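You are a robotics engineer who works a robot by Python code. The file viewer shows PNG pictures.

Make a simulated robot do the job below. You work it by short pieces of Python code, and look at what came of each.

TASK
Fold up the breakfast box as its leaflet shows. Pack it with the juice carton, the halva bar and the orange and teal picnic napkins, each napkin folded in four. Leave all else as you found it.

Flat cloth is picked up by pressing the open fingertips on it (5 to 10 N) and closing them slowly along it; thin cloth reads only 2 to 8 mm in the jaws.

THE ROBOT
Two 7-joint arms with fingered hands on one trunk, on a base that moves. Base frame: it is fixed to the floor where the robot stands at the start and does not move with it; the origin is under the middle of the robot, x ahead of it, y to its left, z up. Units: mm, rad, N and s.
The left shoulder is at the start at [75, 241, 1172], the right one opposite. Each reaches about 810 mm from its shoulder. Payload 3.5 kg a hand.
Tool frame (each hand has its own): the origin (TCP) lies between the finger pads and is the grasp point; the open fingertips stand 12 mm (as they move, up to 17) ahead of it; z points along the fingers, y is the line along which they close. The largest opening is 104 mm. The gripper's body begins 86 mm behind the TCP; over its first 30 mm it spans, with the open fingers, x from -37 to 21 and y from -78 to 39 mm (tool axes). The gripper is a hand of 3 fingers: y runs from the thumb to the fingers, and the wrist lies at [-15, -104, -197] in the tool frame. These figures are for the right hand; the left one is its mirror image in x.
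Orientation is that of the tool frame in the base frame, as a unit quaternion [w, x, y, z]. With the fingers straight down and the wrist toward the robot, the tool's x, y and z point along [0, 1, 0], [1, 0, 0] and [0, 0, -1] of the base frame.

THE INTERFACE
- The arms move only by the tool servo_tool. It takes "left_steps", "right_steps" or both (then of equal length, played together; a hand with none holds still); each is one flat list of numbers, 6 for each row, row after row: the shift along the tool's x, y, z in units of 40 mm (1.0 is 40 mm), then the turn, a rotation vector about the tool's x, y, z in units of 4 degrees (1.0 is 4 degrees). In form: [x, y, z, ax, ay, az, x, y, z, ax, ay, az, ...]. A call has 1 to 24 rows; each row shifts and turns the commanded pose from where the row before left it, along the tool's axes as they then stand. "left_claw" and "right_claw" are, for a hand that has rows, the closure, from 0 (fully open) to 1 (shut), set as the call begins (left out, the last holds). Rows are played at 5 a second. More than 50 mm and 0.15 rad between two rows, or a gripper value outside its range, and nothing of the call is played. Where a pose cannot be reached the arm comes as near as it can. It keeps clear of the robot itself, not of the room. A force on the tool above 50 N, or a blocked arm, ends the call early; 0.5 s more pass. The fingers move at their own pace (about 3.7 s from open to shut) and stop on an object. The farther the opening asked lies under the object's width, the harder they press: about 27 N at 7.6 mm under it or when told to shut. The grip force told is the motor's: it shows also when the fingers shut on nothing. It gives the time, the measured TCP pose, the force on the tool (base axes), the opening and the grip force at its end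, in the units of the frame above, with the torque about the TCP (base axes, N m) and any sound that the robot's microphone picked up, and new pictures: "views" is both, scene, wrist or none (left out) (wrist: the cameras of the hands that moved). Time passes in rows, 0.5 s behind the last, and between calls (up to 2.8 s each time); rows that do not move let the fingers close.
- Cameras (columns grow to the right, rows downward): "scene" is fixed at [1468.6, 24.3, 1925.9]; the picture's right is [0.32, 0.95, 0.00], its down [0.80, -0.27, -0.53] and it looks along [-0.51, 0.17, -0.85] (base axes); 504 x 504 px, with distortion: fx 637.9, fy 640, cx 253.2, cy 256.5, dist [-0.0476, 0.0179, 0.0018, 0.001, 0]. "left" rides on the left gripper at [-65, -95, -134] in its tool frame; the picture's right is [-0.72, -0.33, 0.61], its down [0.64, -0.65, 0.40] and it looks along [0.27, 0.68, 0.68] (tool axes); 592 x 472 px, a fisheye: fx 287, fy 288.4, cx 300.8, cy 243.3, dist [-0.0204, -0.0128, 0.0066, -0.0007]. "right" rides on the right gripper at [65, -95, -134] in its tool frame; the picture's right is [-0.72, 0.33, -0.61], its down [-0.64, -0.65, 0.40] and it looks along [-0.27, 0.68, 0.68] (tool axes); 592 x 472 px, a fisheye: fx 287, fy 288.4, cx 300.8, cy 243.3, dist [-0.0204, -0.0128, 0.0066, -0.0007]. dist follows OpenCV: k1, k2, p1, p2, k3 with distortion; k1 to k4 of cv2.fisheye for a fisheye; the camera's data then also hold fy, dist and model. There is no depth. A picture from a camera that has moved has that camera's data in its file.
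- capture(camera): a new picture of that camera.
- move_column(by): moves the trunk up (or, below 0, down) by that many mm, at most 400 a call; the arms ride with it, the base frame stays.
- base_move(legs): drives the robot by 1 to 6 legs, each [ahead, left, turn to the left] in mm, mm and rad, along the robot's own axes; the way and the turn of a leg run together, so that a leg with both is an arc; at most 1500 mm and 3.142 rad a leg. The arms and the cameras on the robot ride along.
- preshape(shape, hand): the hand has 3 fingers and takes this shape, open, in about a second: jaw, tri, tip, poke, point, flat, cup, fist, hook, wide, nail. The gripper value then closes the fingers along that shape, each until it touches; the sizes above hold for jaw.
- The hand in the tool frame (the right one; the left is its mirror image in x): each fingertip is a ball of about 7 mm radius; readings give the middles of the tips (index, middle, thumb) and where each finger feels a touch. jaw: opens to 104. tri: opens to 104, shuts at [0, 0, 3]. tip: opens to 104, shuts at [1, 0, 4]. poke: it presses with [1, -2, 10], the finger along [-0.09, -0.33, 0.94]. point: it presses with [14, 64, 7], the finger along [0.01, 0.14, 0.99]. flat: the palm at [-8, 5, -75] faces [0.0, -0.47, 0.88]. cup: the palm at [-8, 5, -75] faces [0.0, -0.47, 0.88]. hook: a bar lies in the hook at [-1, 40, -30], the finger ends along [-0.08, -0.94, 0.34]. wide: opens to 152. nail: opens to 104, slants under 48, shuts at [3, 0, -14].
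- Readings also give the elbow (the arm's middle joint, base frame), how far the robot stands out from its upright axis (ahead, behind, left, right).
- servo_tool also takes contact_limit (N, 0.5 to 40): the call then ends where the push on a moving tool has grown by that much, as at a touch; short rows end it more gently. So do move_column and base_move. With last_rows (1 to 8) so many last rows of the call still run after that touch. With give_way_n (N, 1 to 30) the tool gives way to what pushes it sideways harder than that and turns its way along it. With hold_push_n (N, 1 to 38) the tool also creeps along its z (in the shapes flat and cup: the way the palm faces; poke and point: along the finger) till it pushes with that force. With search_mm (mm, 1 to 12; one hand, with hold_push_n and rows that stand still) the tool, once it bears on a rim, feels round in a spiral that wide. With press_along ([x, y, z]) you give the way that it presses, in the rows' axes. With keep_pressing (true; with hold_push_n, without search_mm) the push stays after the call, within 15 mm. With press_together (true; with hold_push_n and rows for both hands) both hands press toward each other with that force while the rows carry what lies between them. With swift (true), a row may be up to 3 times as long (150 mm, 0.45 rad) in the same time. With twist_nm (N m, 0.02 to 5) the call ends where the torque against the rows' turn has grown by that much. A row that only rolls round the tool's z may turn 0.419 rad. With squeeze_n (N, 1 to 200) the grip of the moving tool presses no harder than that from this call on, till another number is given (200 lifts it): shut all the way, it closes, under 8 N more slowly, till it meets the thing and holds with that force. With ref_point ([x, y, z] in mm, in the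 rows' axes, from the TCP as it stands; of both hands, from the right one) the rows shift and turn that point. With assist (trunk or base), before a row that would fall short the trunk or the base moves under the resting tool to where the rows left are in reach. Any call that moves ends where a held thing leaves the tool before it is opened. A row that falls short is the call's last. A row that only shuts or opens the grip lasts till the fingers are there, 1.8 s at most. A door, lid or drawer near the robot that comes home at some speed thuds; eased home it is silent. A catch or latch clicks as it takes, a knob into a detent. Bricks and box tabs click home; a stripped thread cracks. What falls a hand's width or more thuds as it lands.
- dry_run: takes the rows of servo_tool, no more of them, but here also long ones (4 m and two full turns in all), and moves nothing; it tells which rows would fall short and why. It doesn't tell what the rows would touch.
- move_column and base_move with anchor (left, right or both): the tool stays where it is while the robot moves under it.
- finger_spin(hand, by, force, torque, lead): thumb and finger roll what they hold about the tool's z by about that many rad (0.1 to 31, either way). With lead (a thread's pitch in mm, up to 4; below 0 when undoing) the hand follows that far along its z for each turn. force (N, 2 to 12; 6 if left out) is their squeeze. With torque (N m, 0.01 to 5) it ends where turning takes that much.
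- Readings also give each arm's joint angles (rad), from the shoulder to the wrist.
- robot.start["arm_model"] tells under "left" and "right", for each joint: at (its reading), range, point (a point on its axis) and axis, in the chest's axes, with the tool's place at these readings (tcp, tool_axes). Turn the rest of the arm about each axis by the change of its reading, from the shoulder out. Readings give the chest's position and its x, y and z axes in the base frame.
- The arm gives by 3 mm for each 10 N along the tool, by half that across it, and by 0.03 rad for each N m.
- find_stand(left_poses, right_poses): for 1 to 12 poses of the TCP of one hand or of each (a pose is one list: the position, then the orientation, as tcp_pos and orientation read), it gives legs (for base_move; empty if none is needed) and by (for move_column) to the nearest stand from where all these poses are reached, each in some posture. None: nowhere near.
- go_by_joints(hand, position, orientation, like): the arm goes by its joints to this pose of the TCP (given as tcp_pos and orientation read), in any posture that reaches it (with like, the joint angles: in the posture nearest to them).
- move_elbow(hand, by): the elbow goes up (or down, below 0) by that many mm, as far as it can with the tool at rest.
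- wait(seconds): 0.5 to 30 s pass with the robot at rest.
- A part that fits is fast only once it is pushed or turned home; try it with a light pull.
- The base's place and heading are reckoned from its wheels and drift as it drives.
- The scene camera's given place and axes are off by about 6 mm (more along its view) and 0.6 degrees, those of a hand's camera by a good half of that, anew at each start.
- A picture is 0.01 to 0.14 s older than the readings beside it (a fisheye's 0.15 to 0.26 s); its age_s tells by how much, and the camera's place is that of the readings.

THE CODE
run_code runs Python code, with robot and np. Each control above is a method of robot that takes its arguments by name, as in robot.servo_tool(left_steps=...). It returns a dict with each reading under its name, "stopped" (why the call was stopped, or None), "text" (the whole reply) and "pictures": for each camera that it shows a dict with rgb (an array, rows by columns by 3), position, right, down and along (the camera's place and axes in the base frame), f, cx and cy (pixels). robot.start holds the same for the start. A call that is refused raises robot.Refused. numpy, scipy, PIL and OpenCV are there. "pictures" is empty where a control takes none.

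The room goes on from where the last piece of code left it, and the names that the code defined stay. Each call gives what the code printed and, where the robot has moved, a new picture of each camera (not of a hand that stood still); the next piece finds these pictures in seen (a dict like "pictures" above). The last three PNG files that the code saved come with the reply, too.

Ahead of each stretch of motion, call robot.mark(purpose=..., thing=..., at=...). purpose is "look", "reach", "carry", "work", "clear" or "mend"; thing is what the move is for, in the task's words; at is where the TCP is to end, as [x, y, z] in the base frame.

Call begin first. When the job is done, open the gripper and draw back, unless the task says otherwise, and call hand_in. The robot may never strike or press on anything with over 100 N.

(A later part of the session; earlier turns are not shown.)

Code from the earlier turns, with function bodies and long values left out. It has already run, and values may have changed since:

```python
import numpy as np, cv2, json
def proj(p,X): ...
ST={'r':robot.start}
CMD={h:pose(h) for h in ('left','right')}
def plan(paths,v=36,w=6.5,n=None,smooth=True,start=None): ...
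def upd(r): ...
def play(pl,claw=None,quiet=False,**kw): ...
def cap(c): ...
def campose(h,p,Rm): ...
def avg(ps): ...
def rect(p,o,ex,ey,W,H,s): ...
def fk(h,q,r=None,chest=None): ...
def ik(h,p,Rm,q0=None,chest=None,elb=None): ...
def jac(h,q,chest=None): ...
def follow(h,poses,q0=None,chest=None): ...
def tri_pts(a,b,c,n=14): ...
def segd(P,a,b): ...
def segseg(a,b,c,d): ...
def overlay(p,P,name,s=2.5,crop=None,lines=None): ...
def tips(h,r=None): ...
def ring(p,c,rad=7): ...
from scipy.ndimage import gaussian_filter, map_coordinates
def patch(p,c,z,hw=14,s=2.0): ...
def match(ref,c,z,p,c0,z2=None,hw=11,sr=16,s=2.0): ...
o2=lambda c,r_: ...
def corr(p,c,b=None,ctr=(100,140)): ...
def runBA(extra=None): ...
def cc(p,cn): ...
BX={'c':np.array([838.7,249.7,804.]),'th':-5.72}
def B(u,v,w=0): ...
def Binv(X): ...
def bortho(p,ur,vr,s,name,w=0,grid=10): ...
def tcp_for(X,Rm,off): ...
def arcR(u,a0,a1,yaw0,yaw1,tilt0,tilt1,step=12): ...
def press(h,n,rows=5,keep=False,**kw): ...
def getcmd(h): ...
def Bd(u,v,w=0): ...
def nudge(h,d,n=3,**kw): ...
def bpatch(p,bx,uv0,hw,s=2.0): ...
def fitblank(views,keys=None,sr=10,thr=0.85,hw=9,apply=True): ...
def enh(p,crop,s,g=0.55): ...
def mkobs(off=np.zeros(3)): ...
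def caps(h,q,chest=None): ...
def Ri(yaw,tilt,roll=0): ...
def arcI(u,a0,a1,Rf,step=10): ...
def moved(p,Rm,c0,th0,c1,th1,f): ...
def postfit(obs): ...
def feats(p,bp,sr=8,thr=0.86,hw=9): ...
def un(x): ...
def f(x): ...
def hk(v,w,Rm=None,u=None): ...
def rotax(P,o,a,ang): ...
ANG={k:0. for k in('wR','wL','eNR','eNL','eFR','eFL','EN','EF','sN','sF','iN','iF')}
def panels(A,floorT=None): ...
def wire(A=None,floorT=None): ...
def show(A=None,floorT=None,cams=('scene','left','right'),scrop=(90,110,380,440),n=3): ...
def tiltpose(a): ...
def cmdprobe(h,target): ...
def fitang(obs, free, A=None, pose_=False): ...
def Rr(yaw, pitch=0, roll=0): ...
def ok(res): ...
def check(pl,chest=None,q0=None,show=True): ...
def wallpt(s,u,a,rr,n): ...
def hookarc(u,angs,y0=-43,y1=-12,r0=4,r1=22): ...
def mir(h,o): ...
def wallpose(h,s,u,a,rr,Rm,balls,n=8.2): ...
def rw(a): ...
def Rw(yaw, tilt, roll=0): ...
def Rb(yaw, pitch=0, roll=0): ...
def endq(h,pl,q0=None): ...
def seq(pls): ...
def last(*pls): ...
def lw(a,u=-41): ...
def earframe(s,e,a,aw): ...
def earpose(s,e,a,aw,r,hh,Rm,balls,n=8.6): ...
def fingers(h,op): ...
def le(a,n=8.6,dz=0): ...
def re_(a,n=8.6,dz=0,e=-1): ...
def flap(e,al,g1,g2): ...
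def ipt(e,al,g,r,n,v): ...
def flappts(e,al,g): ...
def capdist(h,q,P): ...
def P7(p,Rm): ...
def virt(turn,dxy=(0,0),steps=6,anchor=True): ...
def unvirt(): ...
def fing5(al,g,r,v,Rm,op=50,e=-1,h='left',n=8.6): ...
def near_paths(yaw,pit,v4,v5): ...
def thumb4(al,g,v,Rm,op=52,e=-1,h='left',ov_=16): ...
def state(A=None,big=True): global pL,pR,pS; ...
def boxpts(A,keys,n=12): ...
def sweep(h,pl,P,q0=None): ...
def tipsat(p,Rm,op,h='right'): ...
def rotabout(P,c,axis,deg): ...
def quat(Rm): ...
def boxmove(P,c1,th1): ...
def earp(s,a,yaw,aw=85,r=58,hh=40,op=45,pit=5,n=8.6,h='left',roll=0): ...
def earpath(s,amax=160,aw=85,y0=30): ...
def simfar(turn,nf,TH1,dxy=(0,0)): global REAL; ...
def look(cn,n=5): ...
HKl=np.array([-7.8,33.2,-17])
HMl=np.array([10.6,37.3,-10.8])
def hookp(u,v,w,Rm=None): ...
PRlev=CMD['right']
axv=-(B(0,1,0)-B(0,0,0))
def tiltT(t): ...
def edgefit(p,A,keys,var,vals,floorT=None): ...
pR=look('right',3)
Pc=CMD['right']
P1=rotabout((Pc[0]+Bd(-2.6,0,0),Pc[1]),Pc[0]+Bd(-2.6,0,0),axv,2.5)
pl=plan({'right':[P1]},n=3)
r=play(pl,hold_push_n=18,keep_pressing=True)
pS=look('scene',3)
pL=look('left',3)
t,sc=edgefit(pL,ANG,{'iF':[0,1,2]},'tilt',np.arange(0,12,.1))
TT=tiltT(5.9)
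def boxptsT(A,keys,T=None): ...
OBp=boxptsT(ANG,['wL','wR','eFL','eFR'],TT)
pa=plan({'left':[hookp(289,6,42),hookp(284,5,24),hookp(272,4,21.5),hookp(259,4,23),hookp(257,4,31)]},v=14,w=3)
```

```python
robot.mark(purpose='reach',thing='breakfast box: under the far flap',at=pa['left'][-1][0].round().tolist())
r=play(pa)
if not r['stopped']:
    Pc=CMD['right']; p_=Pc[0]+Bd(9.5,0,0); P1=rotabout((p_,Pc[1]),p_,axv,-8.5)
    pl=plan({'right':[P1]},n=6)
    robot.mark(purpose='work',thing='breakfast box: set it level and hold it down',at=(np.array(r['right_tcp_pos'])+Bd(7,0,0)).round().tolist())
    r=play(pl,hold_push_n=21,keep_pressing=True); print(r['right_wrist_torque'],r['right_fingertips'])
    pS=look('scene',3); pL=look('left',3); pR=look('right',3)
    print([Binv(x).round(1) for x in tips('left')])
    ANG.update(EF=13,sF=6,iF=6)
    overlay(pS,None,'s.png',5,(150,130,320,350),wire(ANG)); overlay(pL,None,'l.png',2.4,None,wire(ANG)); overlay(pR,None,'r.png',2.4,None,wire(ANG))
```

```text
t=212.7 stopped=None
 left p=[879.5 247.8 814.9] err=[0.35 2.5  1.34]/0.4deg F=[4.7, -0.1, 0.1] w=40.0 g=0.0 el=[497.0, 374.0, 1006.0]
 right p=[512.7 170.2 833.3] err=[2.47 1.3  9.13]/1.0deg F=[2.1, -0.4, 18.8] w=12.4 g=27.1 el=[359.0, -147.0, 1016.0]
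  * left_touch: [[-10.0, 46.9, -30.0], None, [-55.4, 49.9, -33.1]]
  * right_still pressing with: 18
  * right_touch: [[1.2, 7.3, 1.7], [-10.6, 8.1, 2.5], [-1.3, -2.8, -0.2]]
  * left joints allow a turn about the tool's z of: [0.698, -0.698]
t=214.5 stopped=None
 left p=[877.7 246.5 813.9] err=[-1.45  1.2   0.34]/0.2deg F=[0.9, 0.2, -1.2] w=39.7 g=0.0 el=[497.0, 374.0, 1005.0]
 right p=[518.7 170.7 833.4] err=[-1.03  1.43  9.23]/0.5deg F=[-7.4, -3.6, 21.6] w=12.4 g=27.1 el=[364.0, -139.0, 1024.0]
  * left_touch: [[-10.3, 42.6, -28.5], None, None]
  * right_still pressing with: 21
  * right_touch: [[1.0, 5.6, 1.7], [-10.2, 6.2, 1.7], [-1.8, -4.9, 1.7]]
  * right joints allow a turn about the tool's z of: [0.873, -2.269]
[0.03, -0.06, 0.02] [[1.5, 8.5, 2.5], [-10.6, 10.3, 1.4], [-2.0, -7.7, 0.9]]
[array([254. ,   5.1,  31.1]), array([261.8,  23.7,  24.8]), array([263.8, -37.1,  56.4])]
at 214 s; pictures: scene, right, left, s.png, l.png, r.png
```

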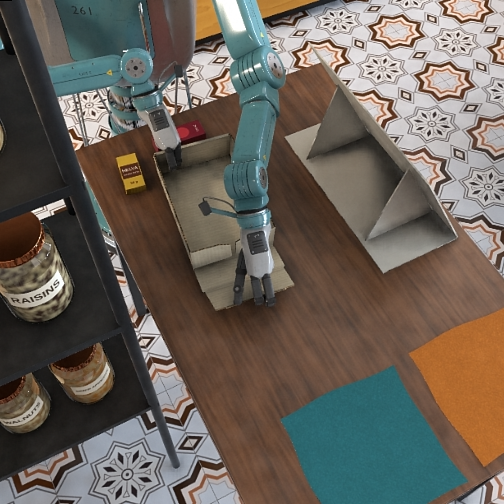

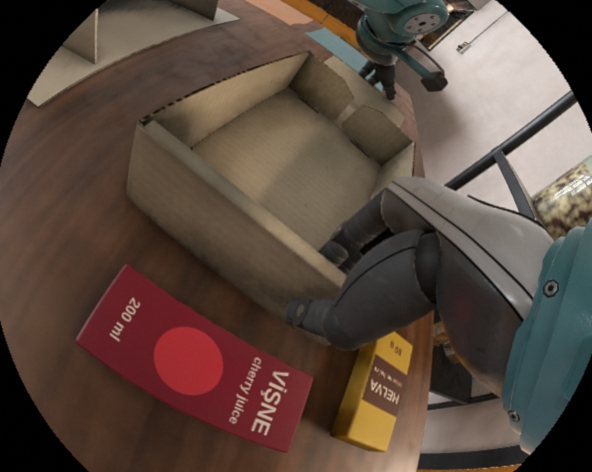

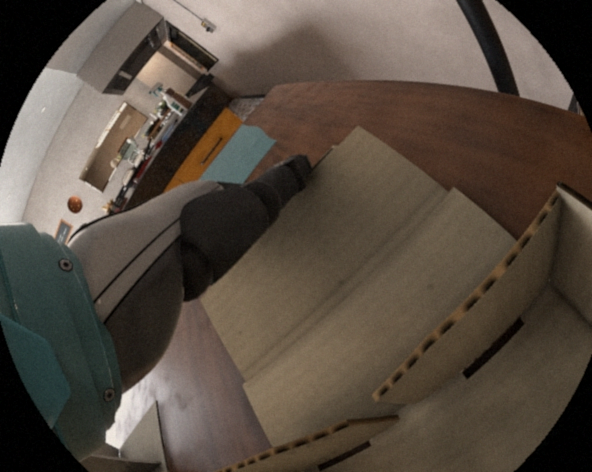

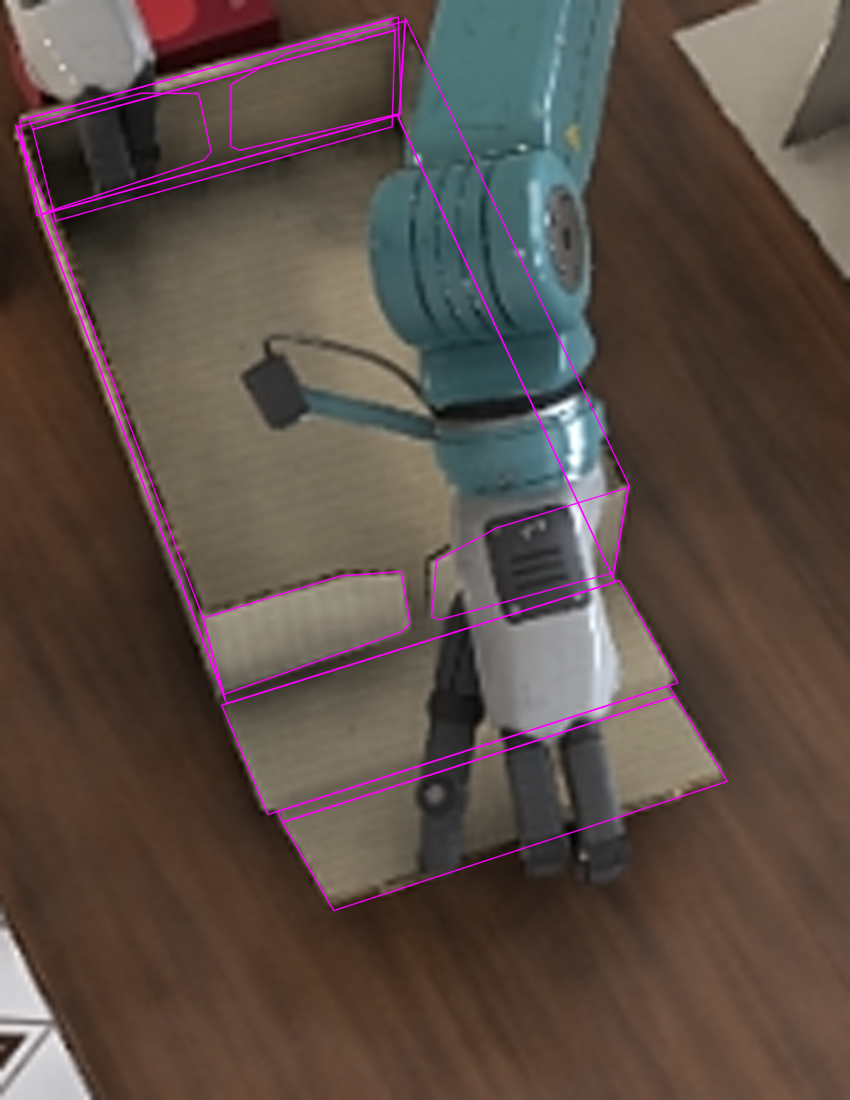

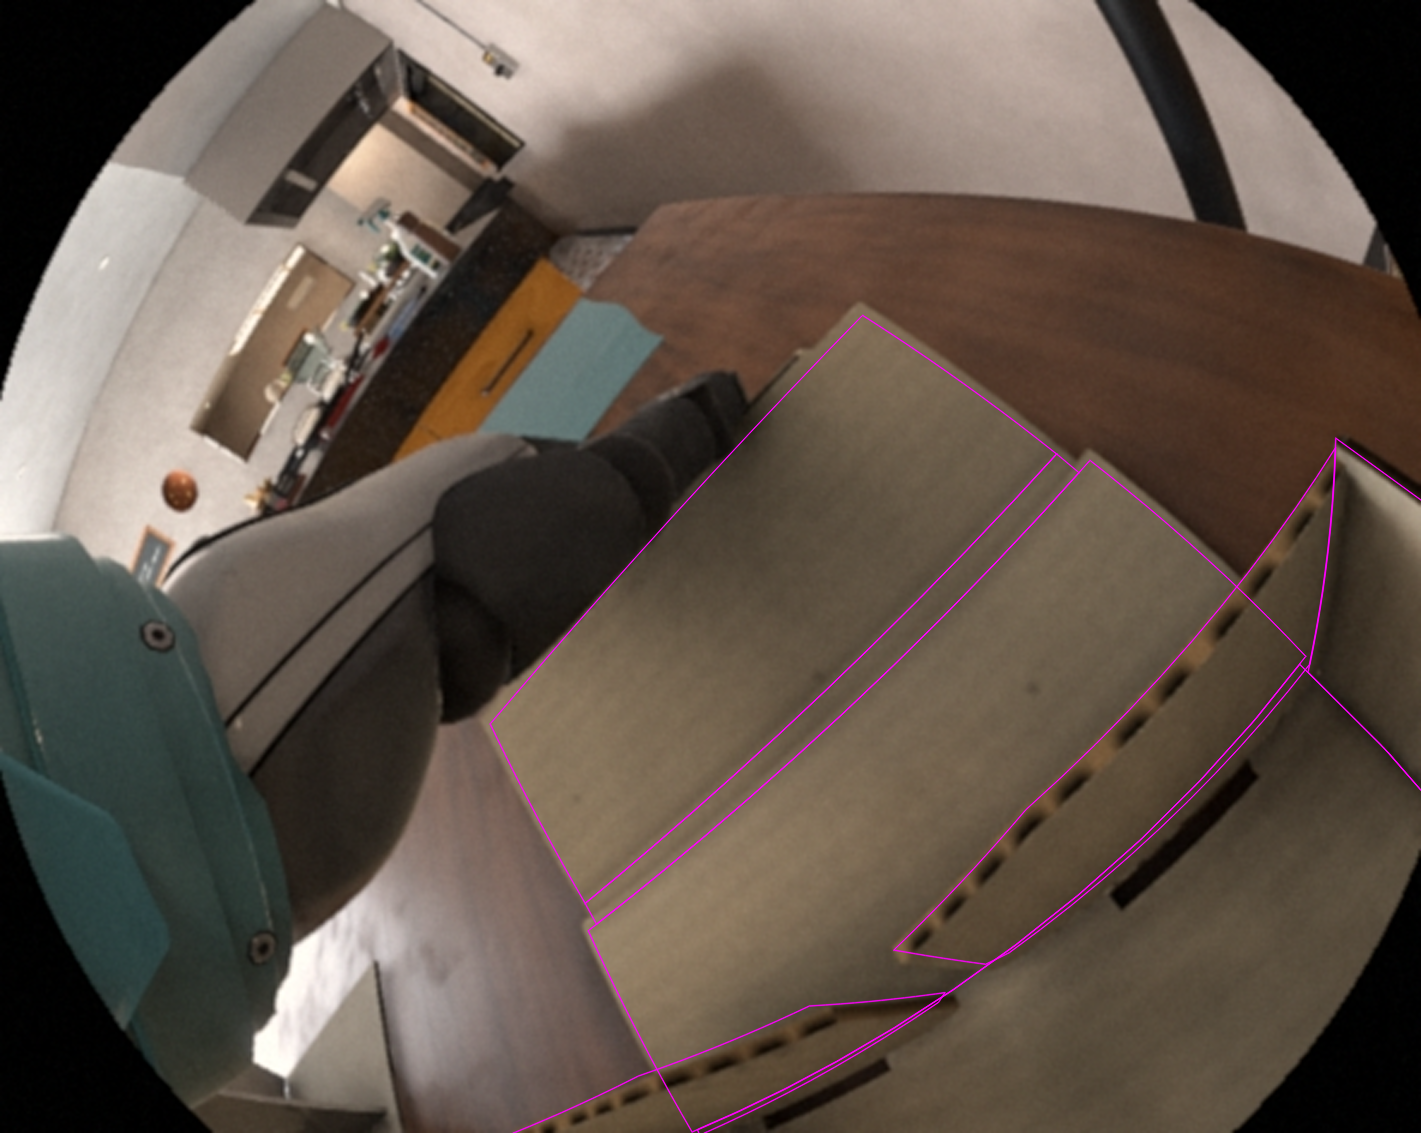

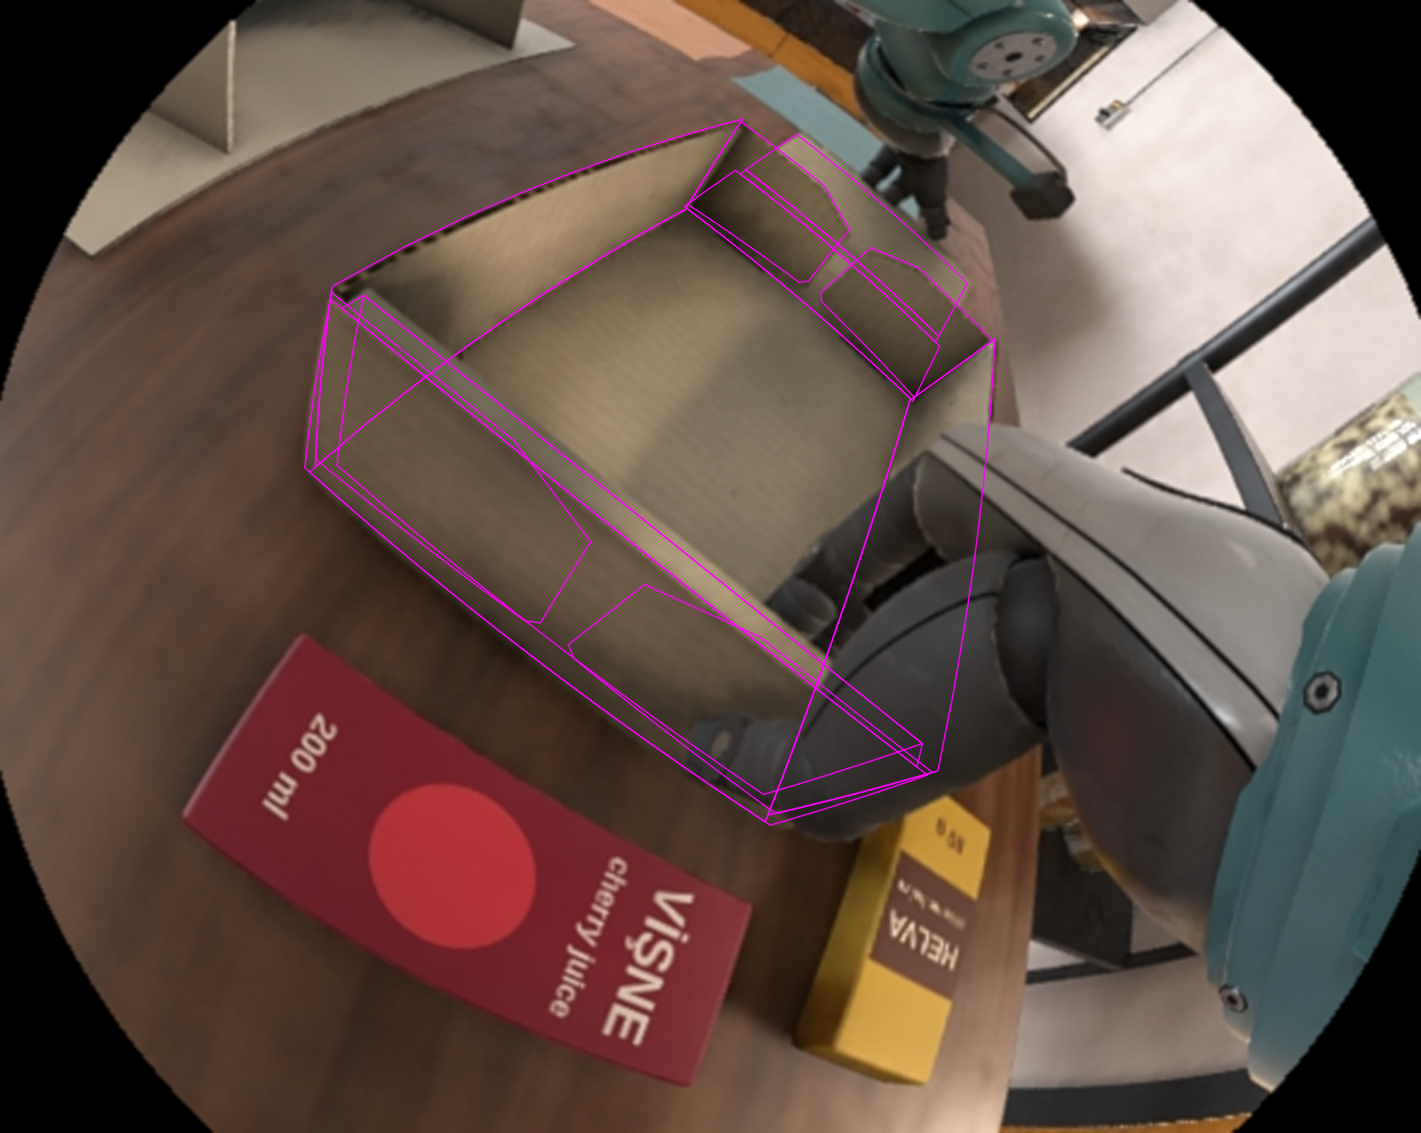

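```python
HKm=np.array([-7.5,32.9,-16.6]); HMm=np.array([11,37.1,-9.5])
def onflap(al,g,r,v,Rm,balls,e=1,n=8.6):
    p0,p1,p2,p3,d,no=flap(e,al,g/2,g/2); no=no*1.0
    nv=Bd(no[0],0,no[1]); q=p2+r*d+n*no; X=B(q[0],v,q[1])
    p=X-Rm@balls[0]; dd=min((p+Rm@b-X)@nv for b in balls)
    return (p-dd*nv,Rm)
print(flap(1,45,20,20))
K=[(22,21,11.5),(32,31,9.5),(44,43,8.6),(56,56,8.6),(67,68,8.6),(76,78,8.6)]
W=[onflap(a,g,48,5,Rb(-5,6,1),[HKm,HMm],n=n) for a,g,n in K]
for p,Rm in [CMD['left']]+W: print(Binv(p+Rm@HKm).round(1),Binv(p+Rm@HMm).round(1))
pl=plan({'left':W},v=15,w=3); seq([pl]); print(seq.good)
```

```text
(array([138.1,  -1.4]), array([184.06,  44.56]), array([187.02,  50.91]), array([192.55, 114.16]), array([0.09, 1.  ]), array([ 1.  , -0.09]))
[256.8   4.3  30.6] [263.3  22.4  24.3]
[247.2   5.   51. ] [253.7  23.1  44.7]
[228.2   5.   76.7] [234.7  23.1  70.4]
[198.9   5.   97.6] [205.4  23.1  91.3]
[165.2   5.  107.2] [171.7  23.1 100.9]
[134.3   5.  105.3] [140.8  23.1  99. ]
[112.7   5.   99.3] [119.2  23.1  93. ]
left n 14 err 0.0 {'stand': (32, 'up', 9), 'shelf': (203, 'cam', 0), 'table': (109, 'up', 13)} el [438.81 453.35 965.37] q [0.69, 0.59, -0.48, 1.86, 0.26, -1.5, 0.76] margin 0.51
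 arms apart (79, 'cam', 'hand', 13)
True
at 214 s; pictures: none, as the robot has not moved
```

```python
K=[(22,21,9.5,52),(32,31,8.8,52),(44,43,8.6,51),(56,56,8.6,49),(67,68,8.6,47),(76,78,8.6,46)]
W=[onflap(a,g,r_,5,Rb(-5,6,1),[HKm,HMm],n=n) for a,g,n,r_ in K]
pl=plan({'left':W},v=14,w=3); seq([pl])
if seq.good:
    robot.mark(purpose='work',thing='breakfast box: raise the far end wall',at=W[-1][0].round().tolist())
    r=play(pl); print(r['right_wrist_torque'])
    pS=look('scene',3); pL=look('left',3); pR=look('right',3)
    print([Binv(x).round(1) for x in tips('left')])
    ANG.update(EF=76,sF=39,iF=39)
    overlay(pS,None,'s.png',5,(150,130,320,350),wire(ANG)); overlay(pL,None,'l.png',2.4,None,wire(ANG)); overlay(pR,None,'r.png',5,(240,0,480,220),wire(ANG))
```

```text
left n 15 err 0.0 {'stand': (31, 'up', 9), 'shelf': (203, 'cam', 0), 'table': (110, 'up', 14)} el [439.31 452.83 965.59] q [0.7, 0.59, -0.48, 1.85, 0.26, -1.5, 0.76] margin 0.51
 arms apart (79, 'cam', 'hand', 14)
t=218.0 stopped=None
 left p=[736.2 241.6 882.5] err=[-0.78  1.09  1.09]/0.6deg F=[4.8, 0.3, 1.4] w=40.0 g=0.1 el=[442.0, 459.0, 969.0]
 right p=[519.5 170.8 833.4] err=[-0.23  1.53  9.23]/0.4deg F=[-5.3, -2.4, 21.3] w=12.1 g=27.0 el=[364.0, -139.0, 1024.0]
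  * left_touch: [[-11.9, 31.0, -9.4], [6.7, 33.4, -3.1], None]
  * right_still pressing with: 21
  * right_touch: [[1.6, 5.6, 1.8], [-9.7, 4.8, 1.8], [-1.9, -4.1, 0.2]]
  * left joints allow a turn about the tool's z of: [2.618, -1.222]
[0.03, 0.03, 0.03]
[array([115.8,   5.8,  99.1]), array([120.8,  24.5,  93.3]), array([122.4, -36.7, 125.8])]
at 218 s; pictures: scene, left, s.png, l.png, r.png
```

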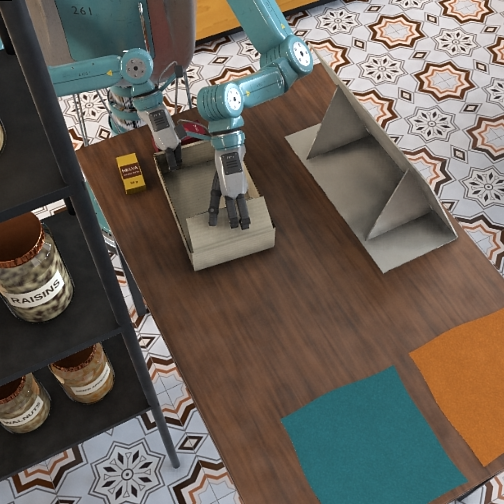

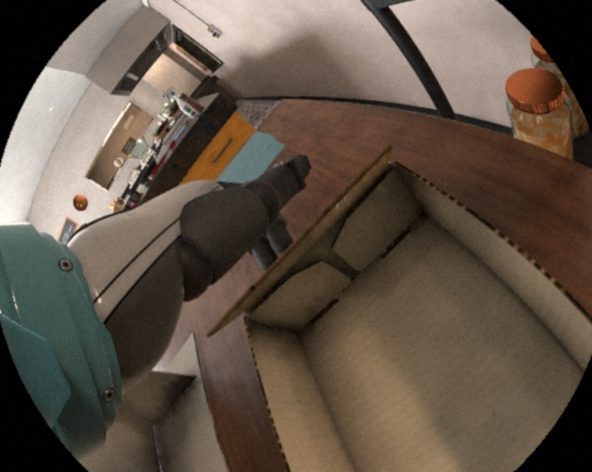

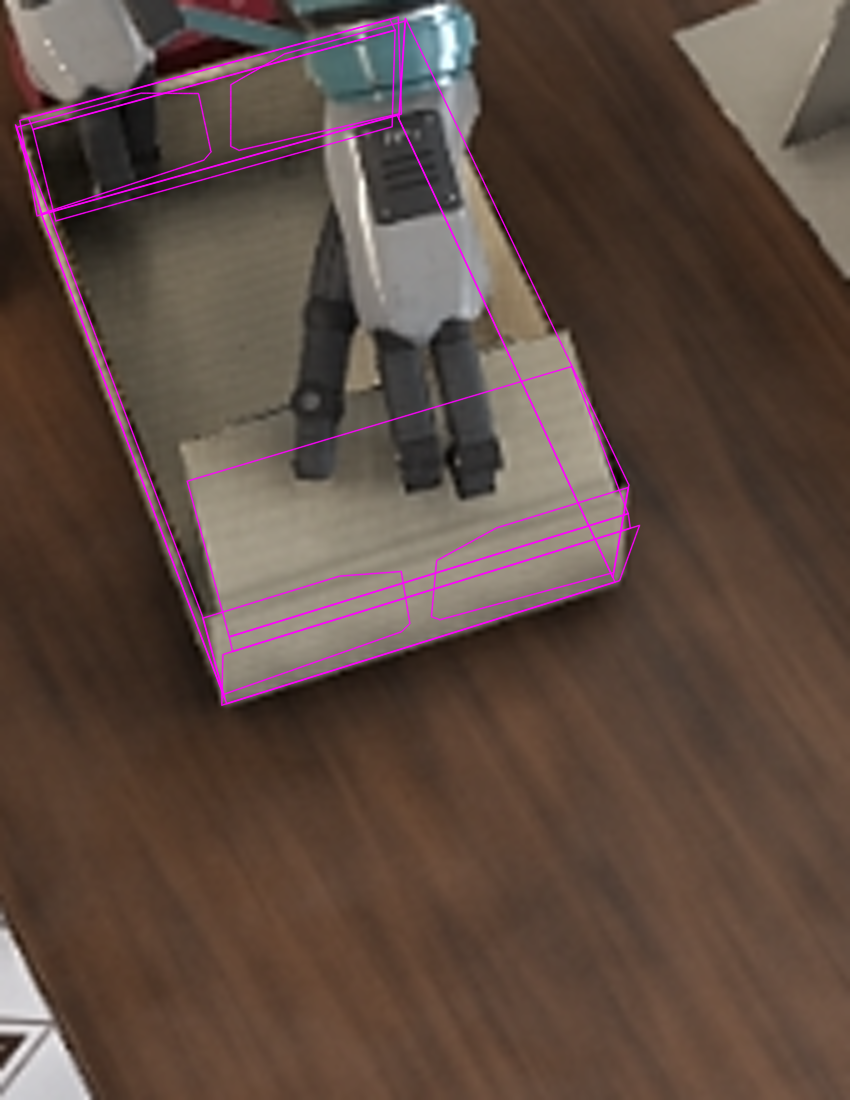

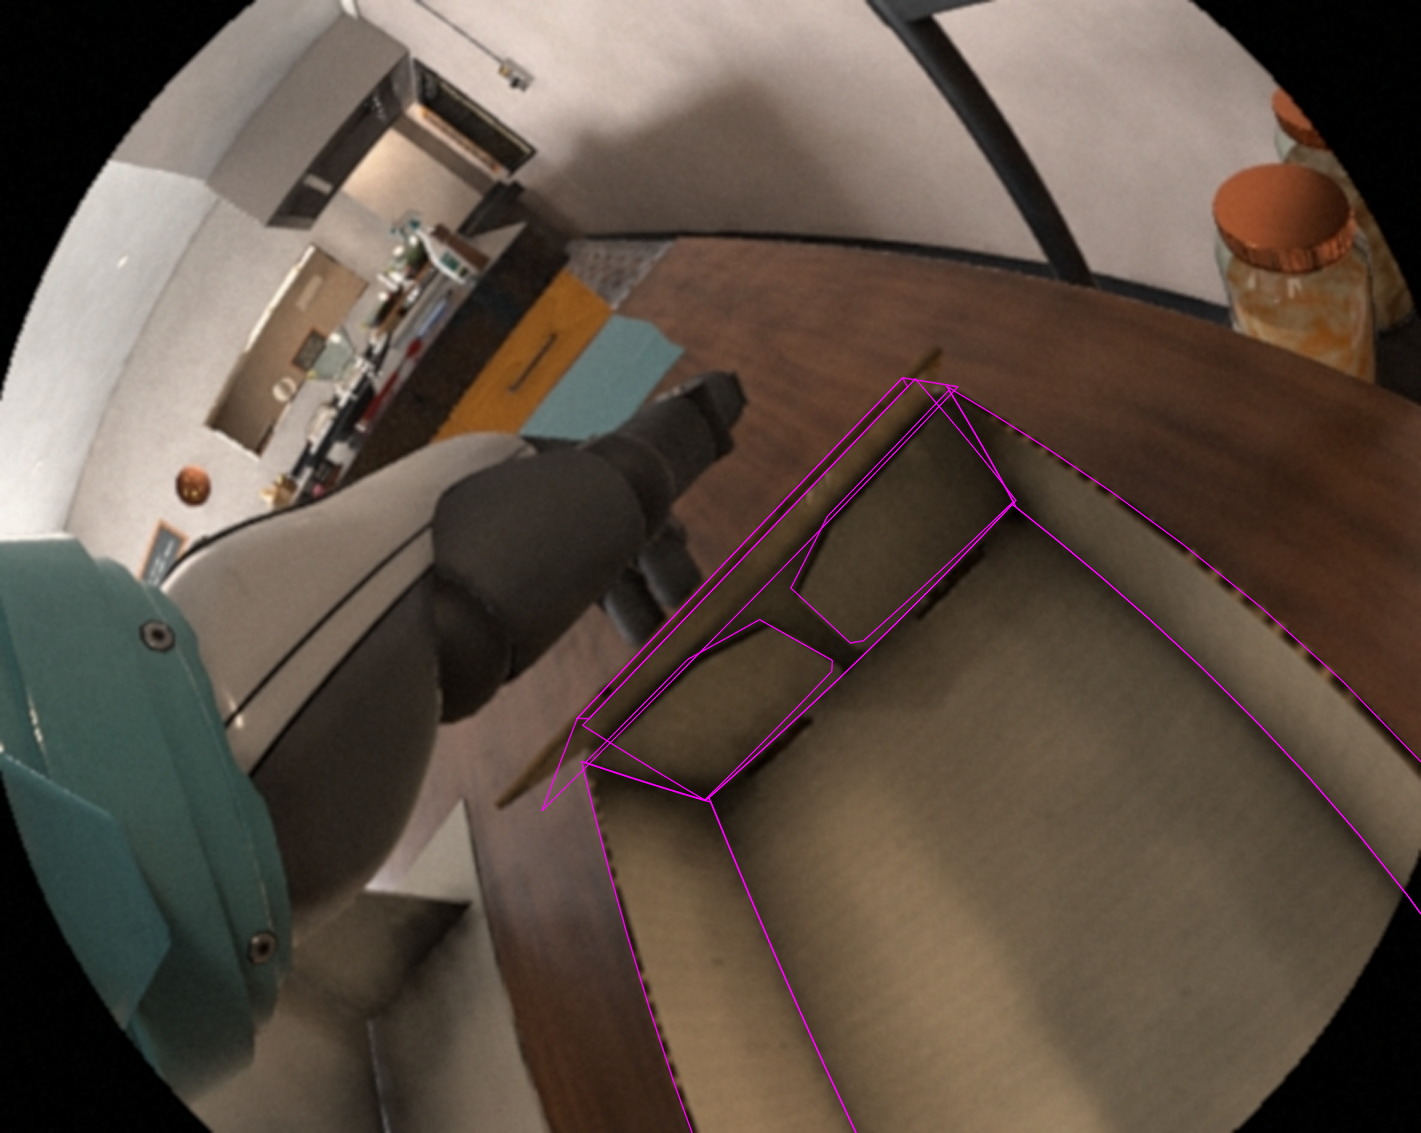

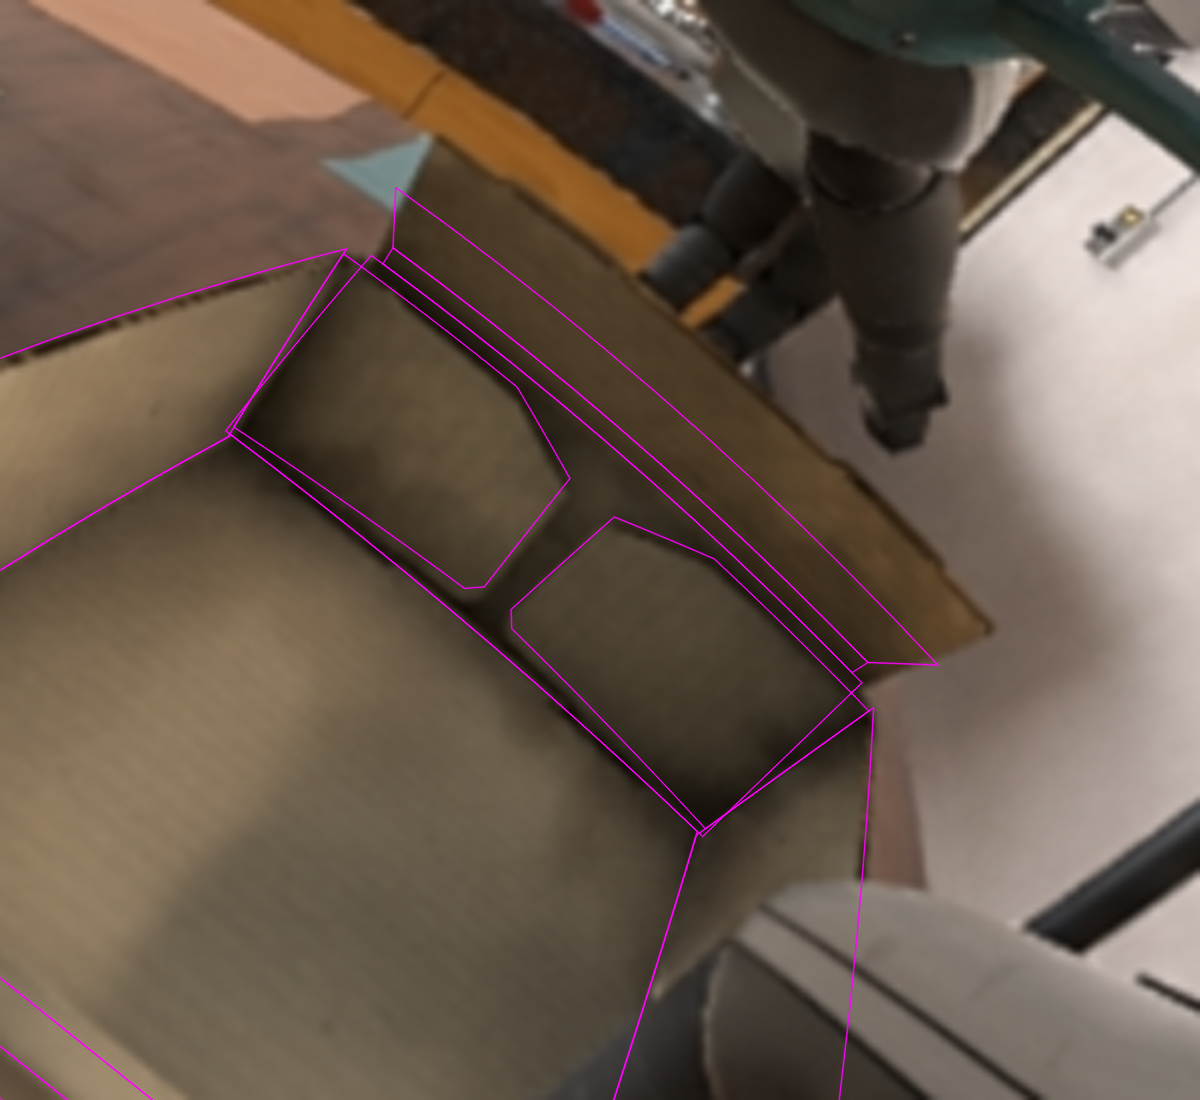

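```python
ANG=fitang([(pS,'iF',1,np.array([150+181/5,130+443/5])-0.5),(pS,'iF',2,np.array([150+570/5,130+331/5])-0.5),(pR,'iF',1,np.array([240+993/5,629/5])-0.5),(pR,'iF',2,np.array([240+434/5,134/5])-0.5),(pL,'iF',1,np.array([940/2.4,350/2.4])-.5),(pL,'iF',2,np.array([498/2.4,806/2.4])-.5)],['EF','iF'],dict(ANG,sF=27),pose_=False)
p0,p1,p2,p3,d,no=flap(1,ANG['EF'],ANG['sF'],ANG['iF'])
for t in tips('left')[:2]:
    b=Binv(t); q=np.array([b[0],b[2]])-p2; print('r',q@d,'n',q@no)
overlay(pS,None,'s.png',7,(170,190,300,290),wire(ANG)); overlay(pR,None,'r.png',5,(240,0,480,220),wire(ANG))
```

```text
{'EF': np.float64(89.4), 'iF': np.float64(21.8)} res [-0.2, 0.7, -0.5, 0.1, -0.7, 0.4, -0.6, 0.3, -0.8, -0.8, -0.2, 1.1] [653.3  221.76 802.8 ] 2.2
r 34.262927807424774 n 8.5737295146941
r 26.71909504788902 n 7.553850921632728
at 218 s; pictures: s.png, r.png
```

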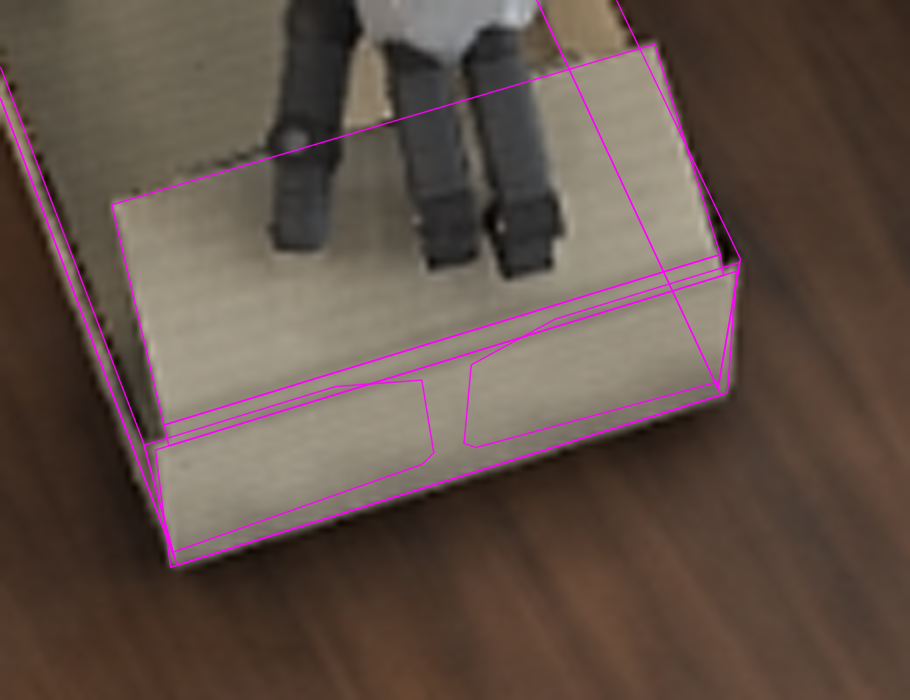

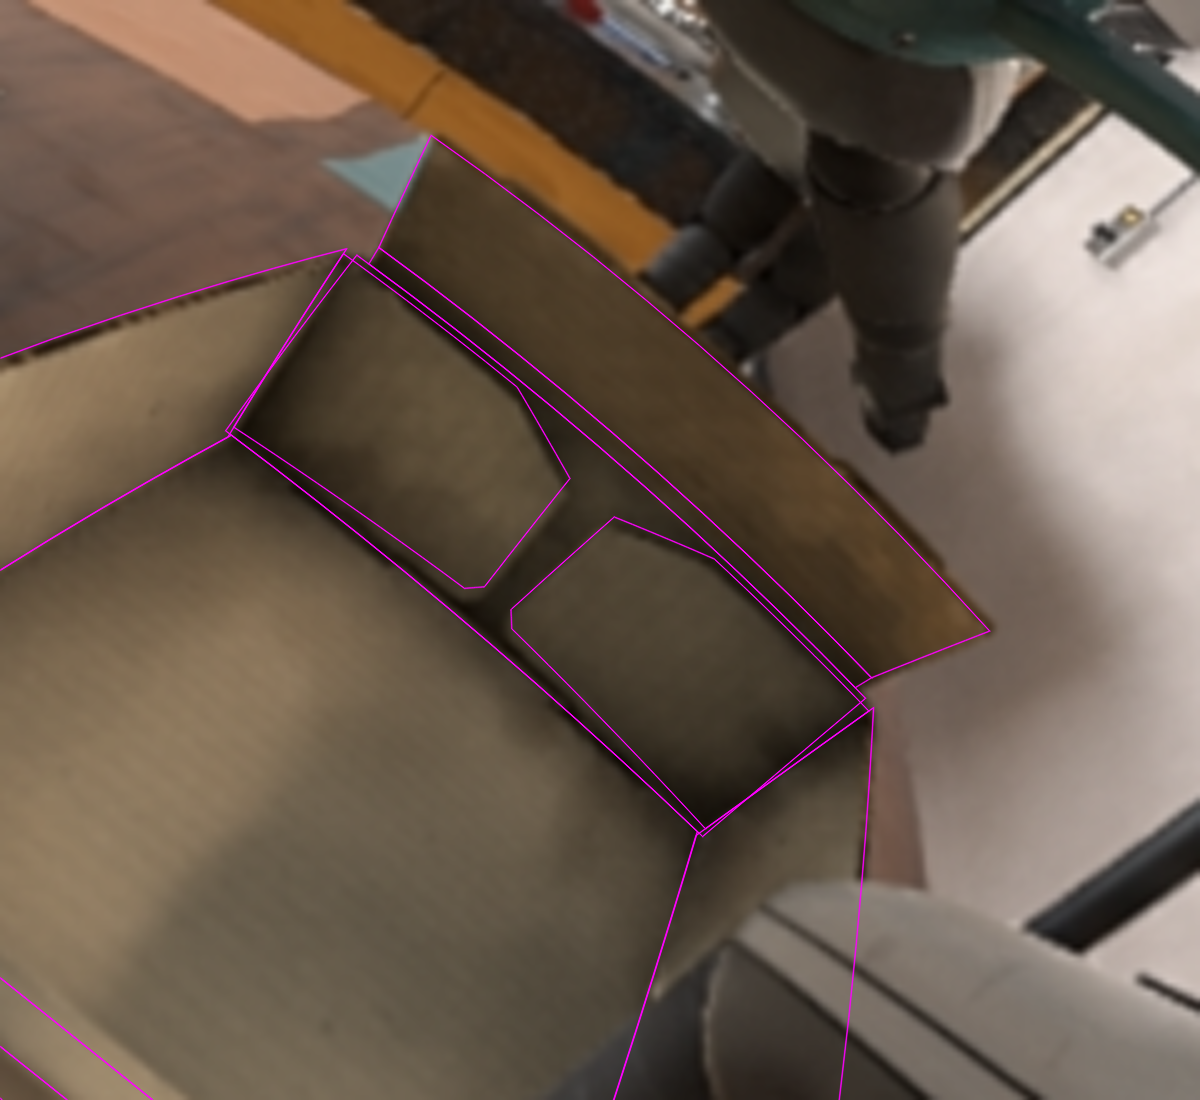

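```python
RH=Rb(-5,6,1)
W1=[onflap(89,g,r_,5,RH,[HKm,HMm],n=8.0) for g,r_ in ((65,33),(83,31.5),(102,30))]
pa=plan({'left':W1},v=9,w=3)
W2=[onflap(a,g,r_,5,RH,[HKm,HMm],n=9) for a,g,r_ in ((80,88,33),(66,72,42),(52,56,58))]+[hookp(205,6,146,RH),hookp(240,8,158,Rb(-4,6,0))]
pb=plan({'left':W2},v=26,w=3,start=last(pa))
for p,Rm in W1+W2: print(Binv(p+Rm@HKm).round(1),Binv(p+Rm@HMm).round(1))
seq([pa,pb]); print(seq.good)
if seq.good:
    robot.mark(purpose='work',thing='breakfast box: roll the far inner wall over the ears',at=W1[-1][0].round().tolist())
    r=play(pa,contact_limit=10)
    pS=look('scene',2); pL=look('left',2); pR=look('right',2)
    print([Binv(x).round(1) for x in tips('left')])
    ANG.update(EF=89,sF=51,iF=51)
    overlay(pS,None,'s.png',7,(170,190,300,290),wire(ANG)); overlay(pL,None,'l.png',2.4,None,wire(ANG)); overlay(pR,None,'r.png',5,(240,0,480,220),wire(ANG))
```

```text
[110.7   5.   93.7] [117.2  23.1  87.4]
[105.3   5.   86.5] [111.9  23.1  80.2]
[101.5   5.   77.5] [108.   23.1  71.2]
[116.1   5.   88.8] [122.6  23.1  82.5]
[138.1   5.   99.9] [144.6  23.1  93.6]
[170.    5.  114.7] [176.5  23.1 108.4]
[204.8   6.3 145.6] [211.3  24.4 139.3]
[239.8   8.3 157.6] [246.   26.4 150.9]
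left n 4 err 0.0 {'stand': (32, 'up', 0), 'shelf': (218, 'cam', 0), 'table': (105, 'up', 3)} el [429.5  462.82 961.26] q [0.65, 0.62, -0.52, 1.88, 0.24, -1.46, 0.82] margin 0.52
 arms apart (54, 'cam', 'hand', 3)
left n 8 err 0.0 {'stand': (21, 'up', 5), 'shelf': (210, 'cam', 3), 'table': (109, 'up', 0)} el [ 509.49  400.64 1035.15] q [1.11, 0.48, -0.51, 1.26, 0.37, -1.33, 0.54] margin 0.55
 arms apart (64, 'cam', 'hand', 0)
True
t=219.8 stopped=None
 left p=[722.5 241.1 863. ] err=[-1.45  1.1   2.51]/0.8deg F=[2.0, 0.2, 3.8] w=39.7 g=0.1 el=[429.0, 465.0, 960.0]
 right p=[519.5 170.8 833.4] err=[-0.23  1.53  9.23]/0.6deg F=[-4.3, -2.2, 20.6] w=12.1 g=26.9 el=[364.0, -139.0, 1024.0]
  * left_touch: [None, [6.4, 31.7, -4.1], None]
  * right_still pressing with: 21
  * right_touch: [[2.8, 4.1, 1.7], [-10.2, 4.4, 2.1], [-2.4, -4.3, 1.4]]
  * left joints allow a turn about the tool's z of: [2.967, -1.047]
[array([99.9,  5.3, 79.2]), array([105.6,  24.5,  75.8]), array([108.3, -36.8, 106.4])]
at 220 s; pictures: scene, left, s.png, l.png, r.png
```

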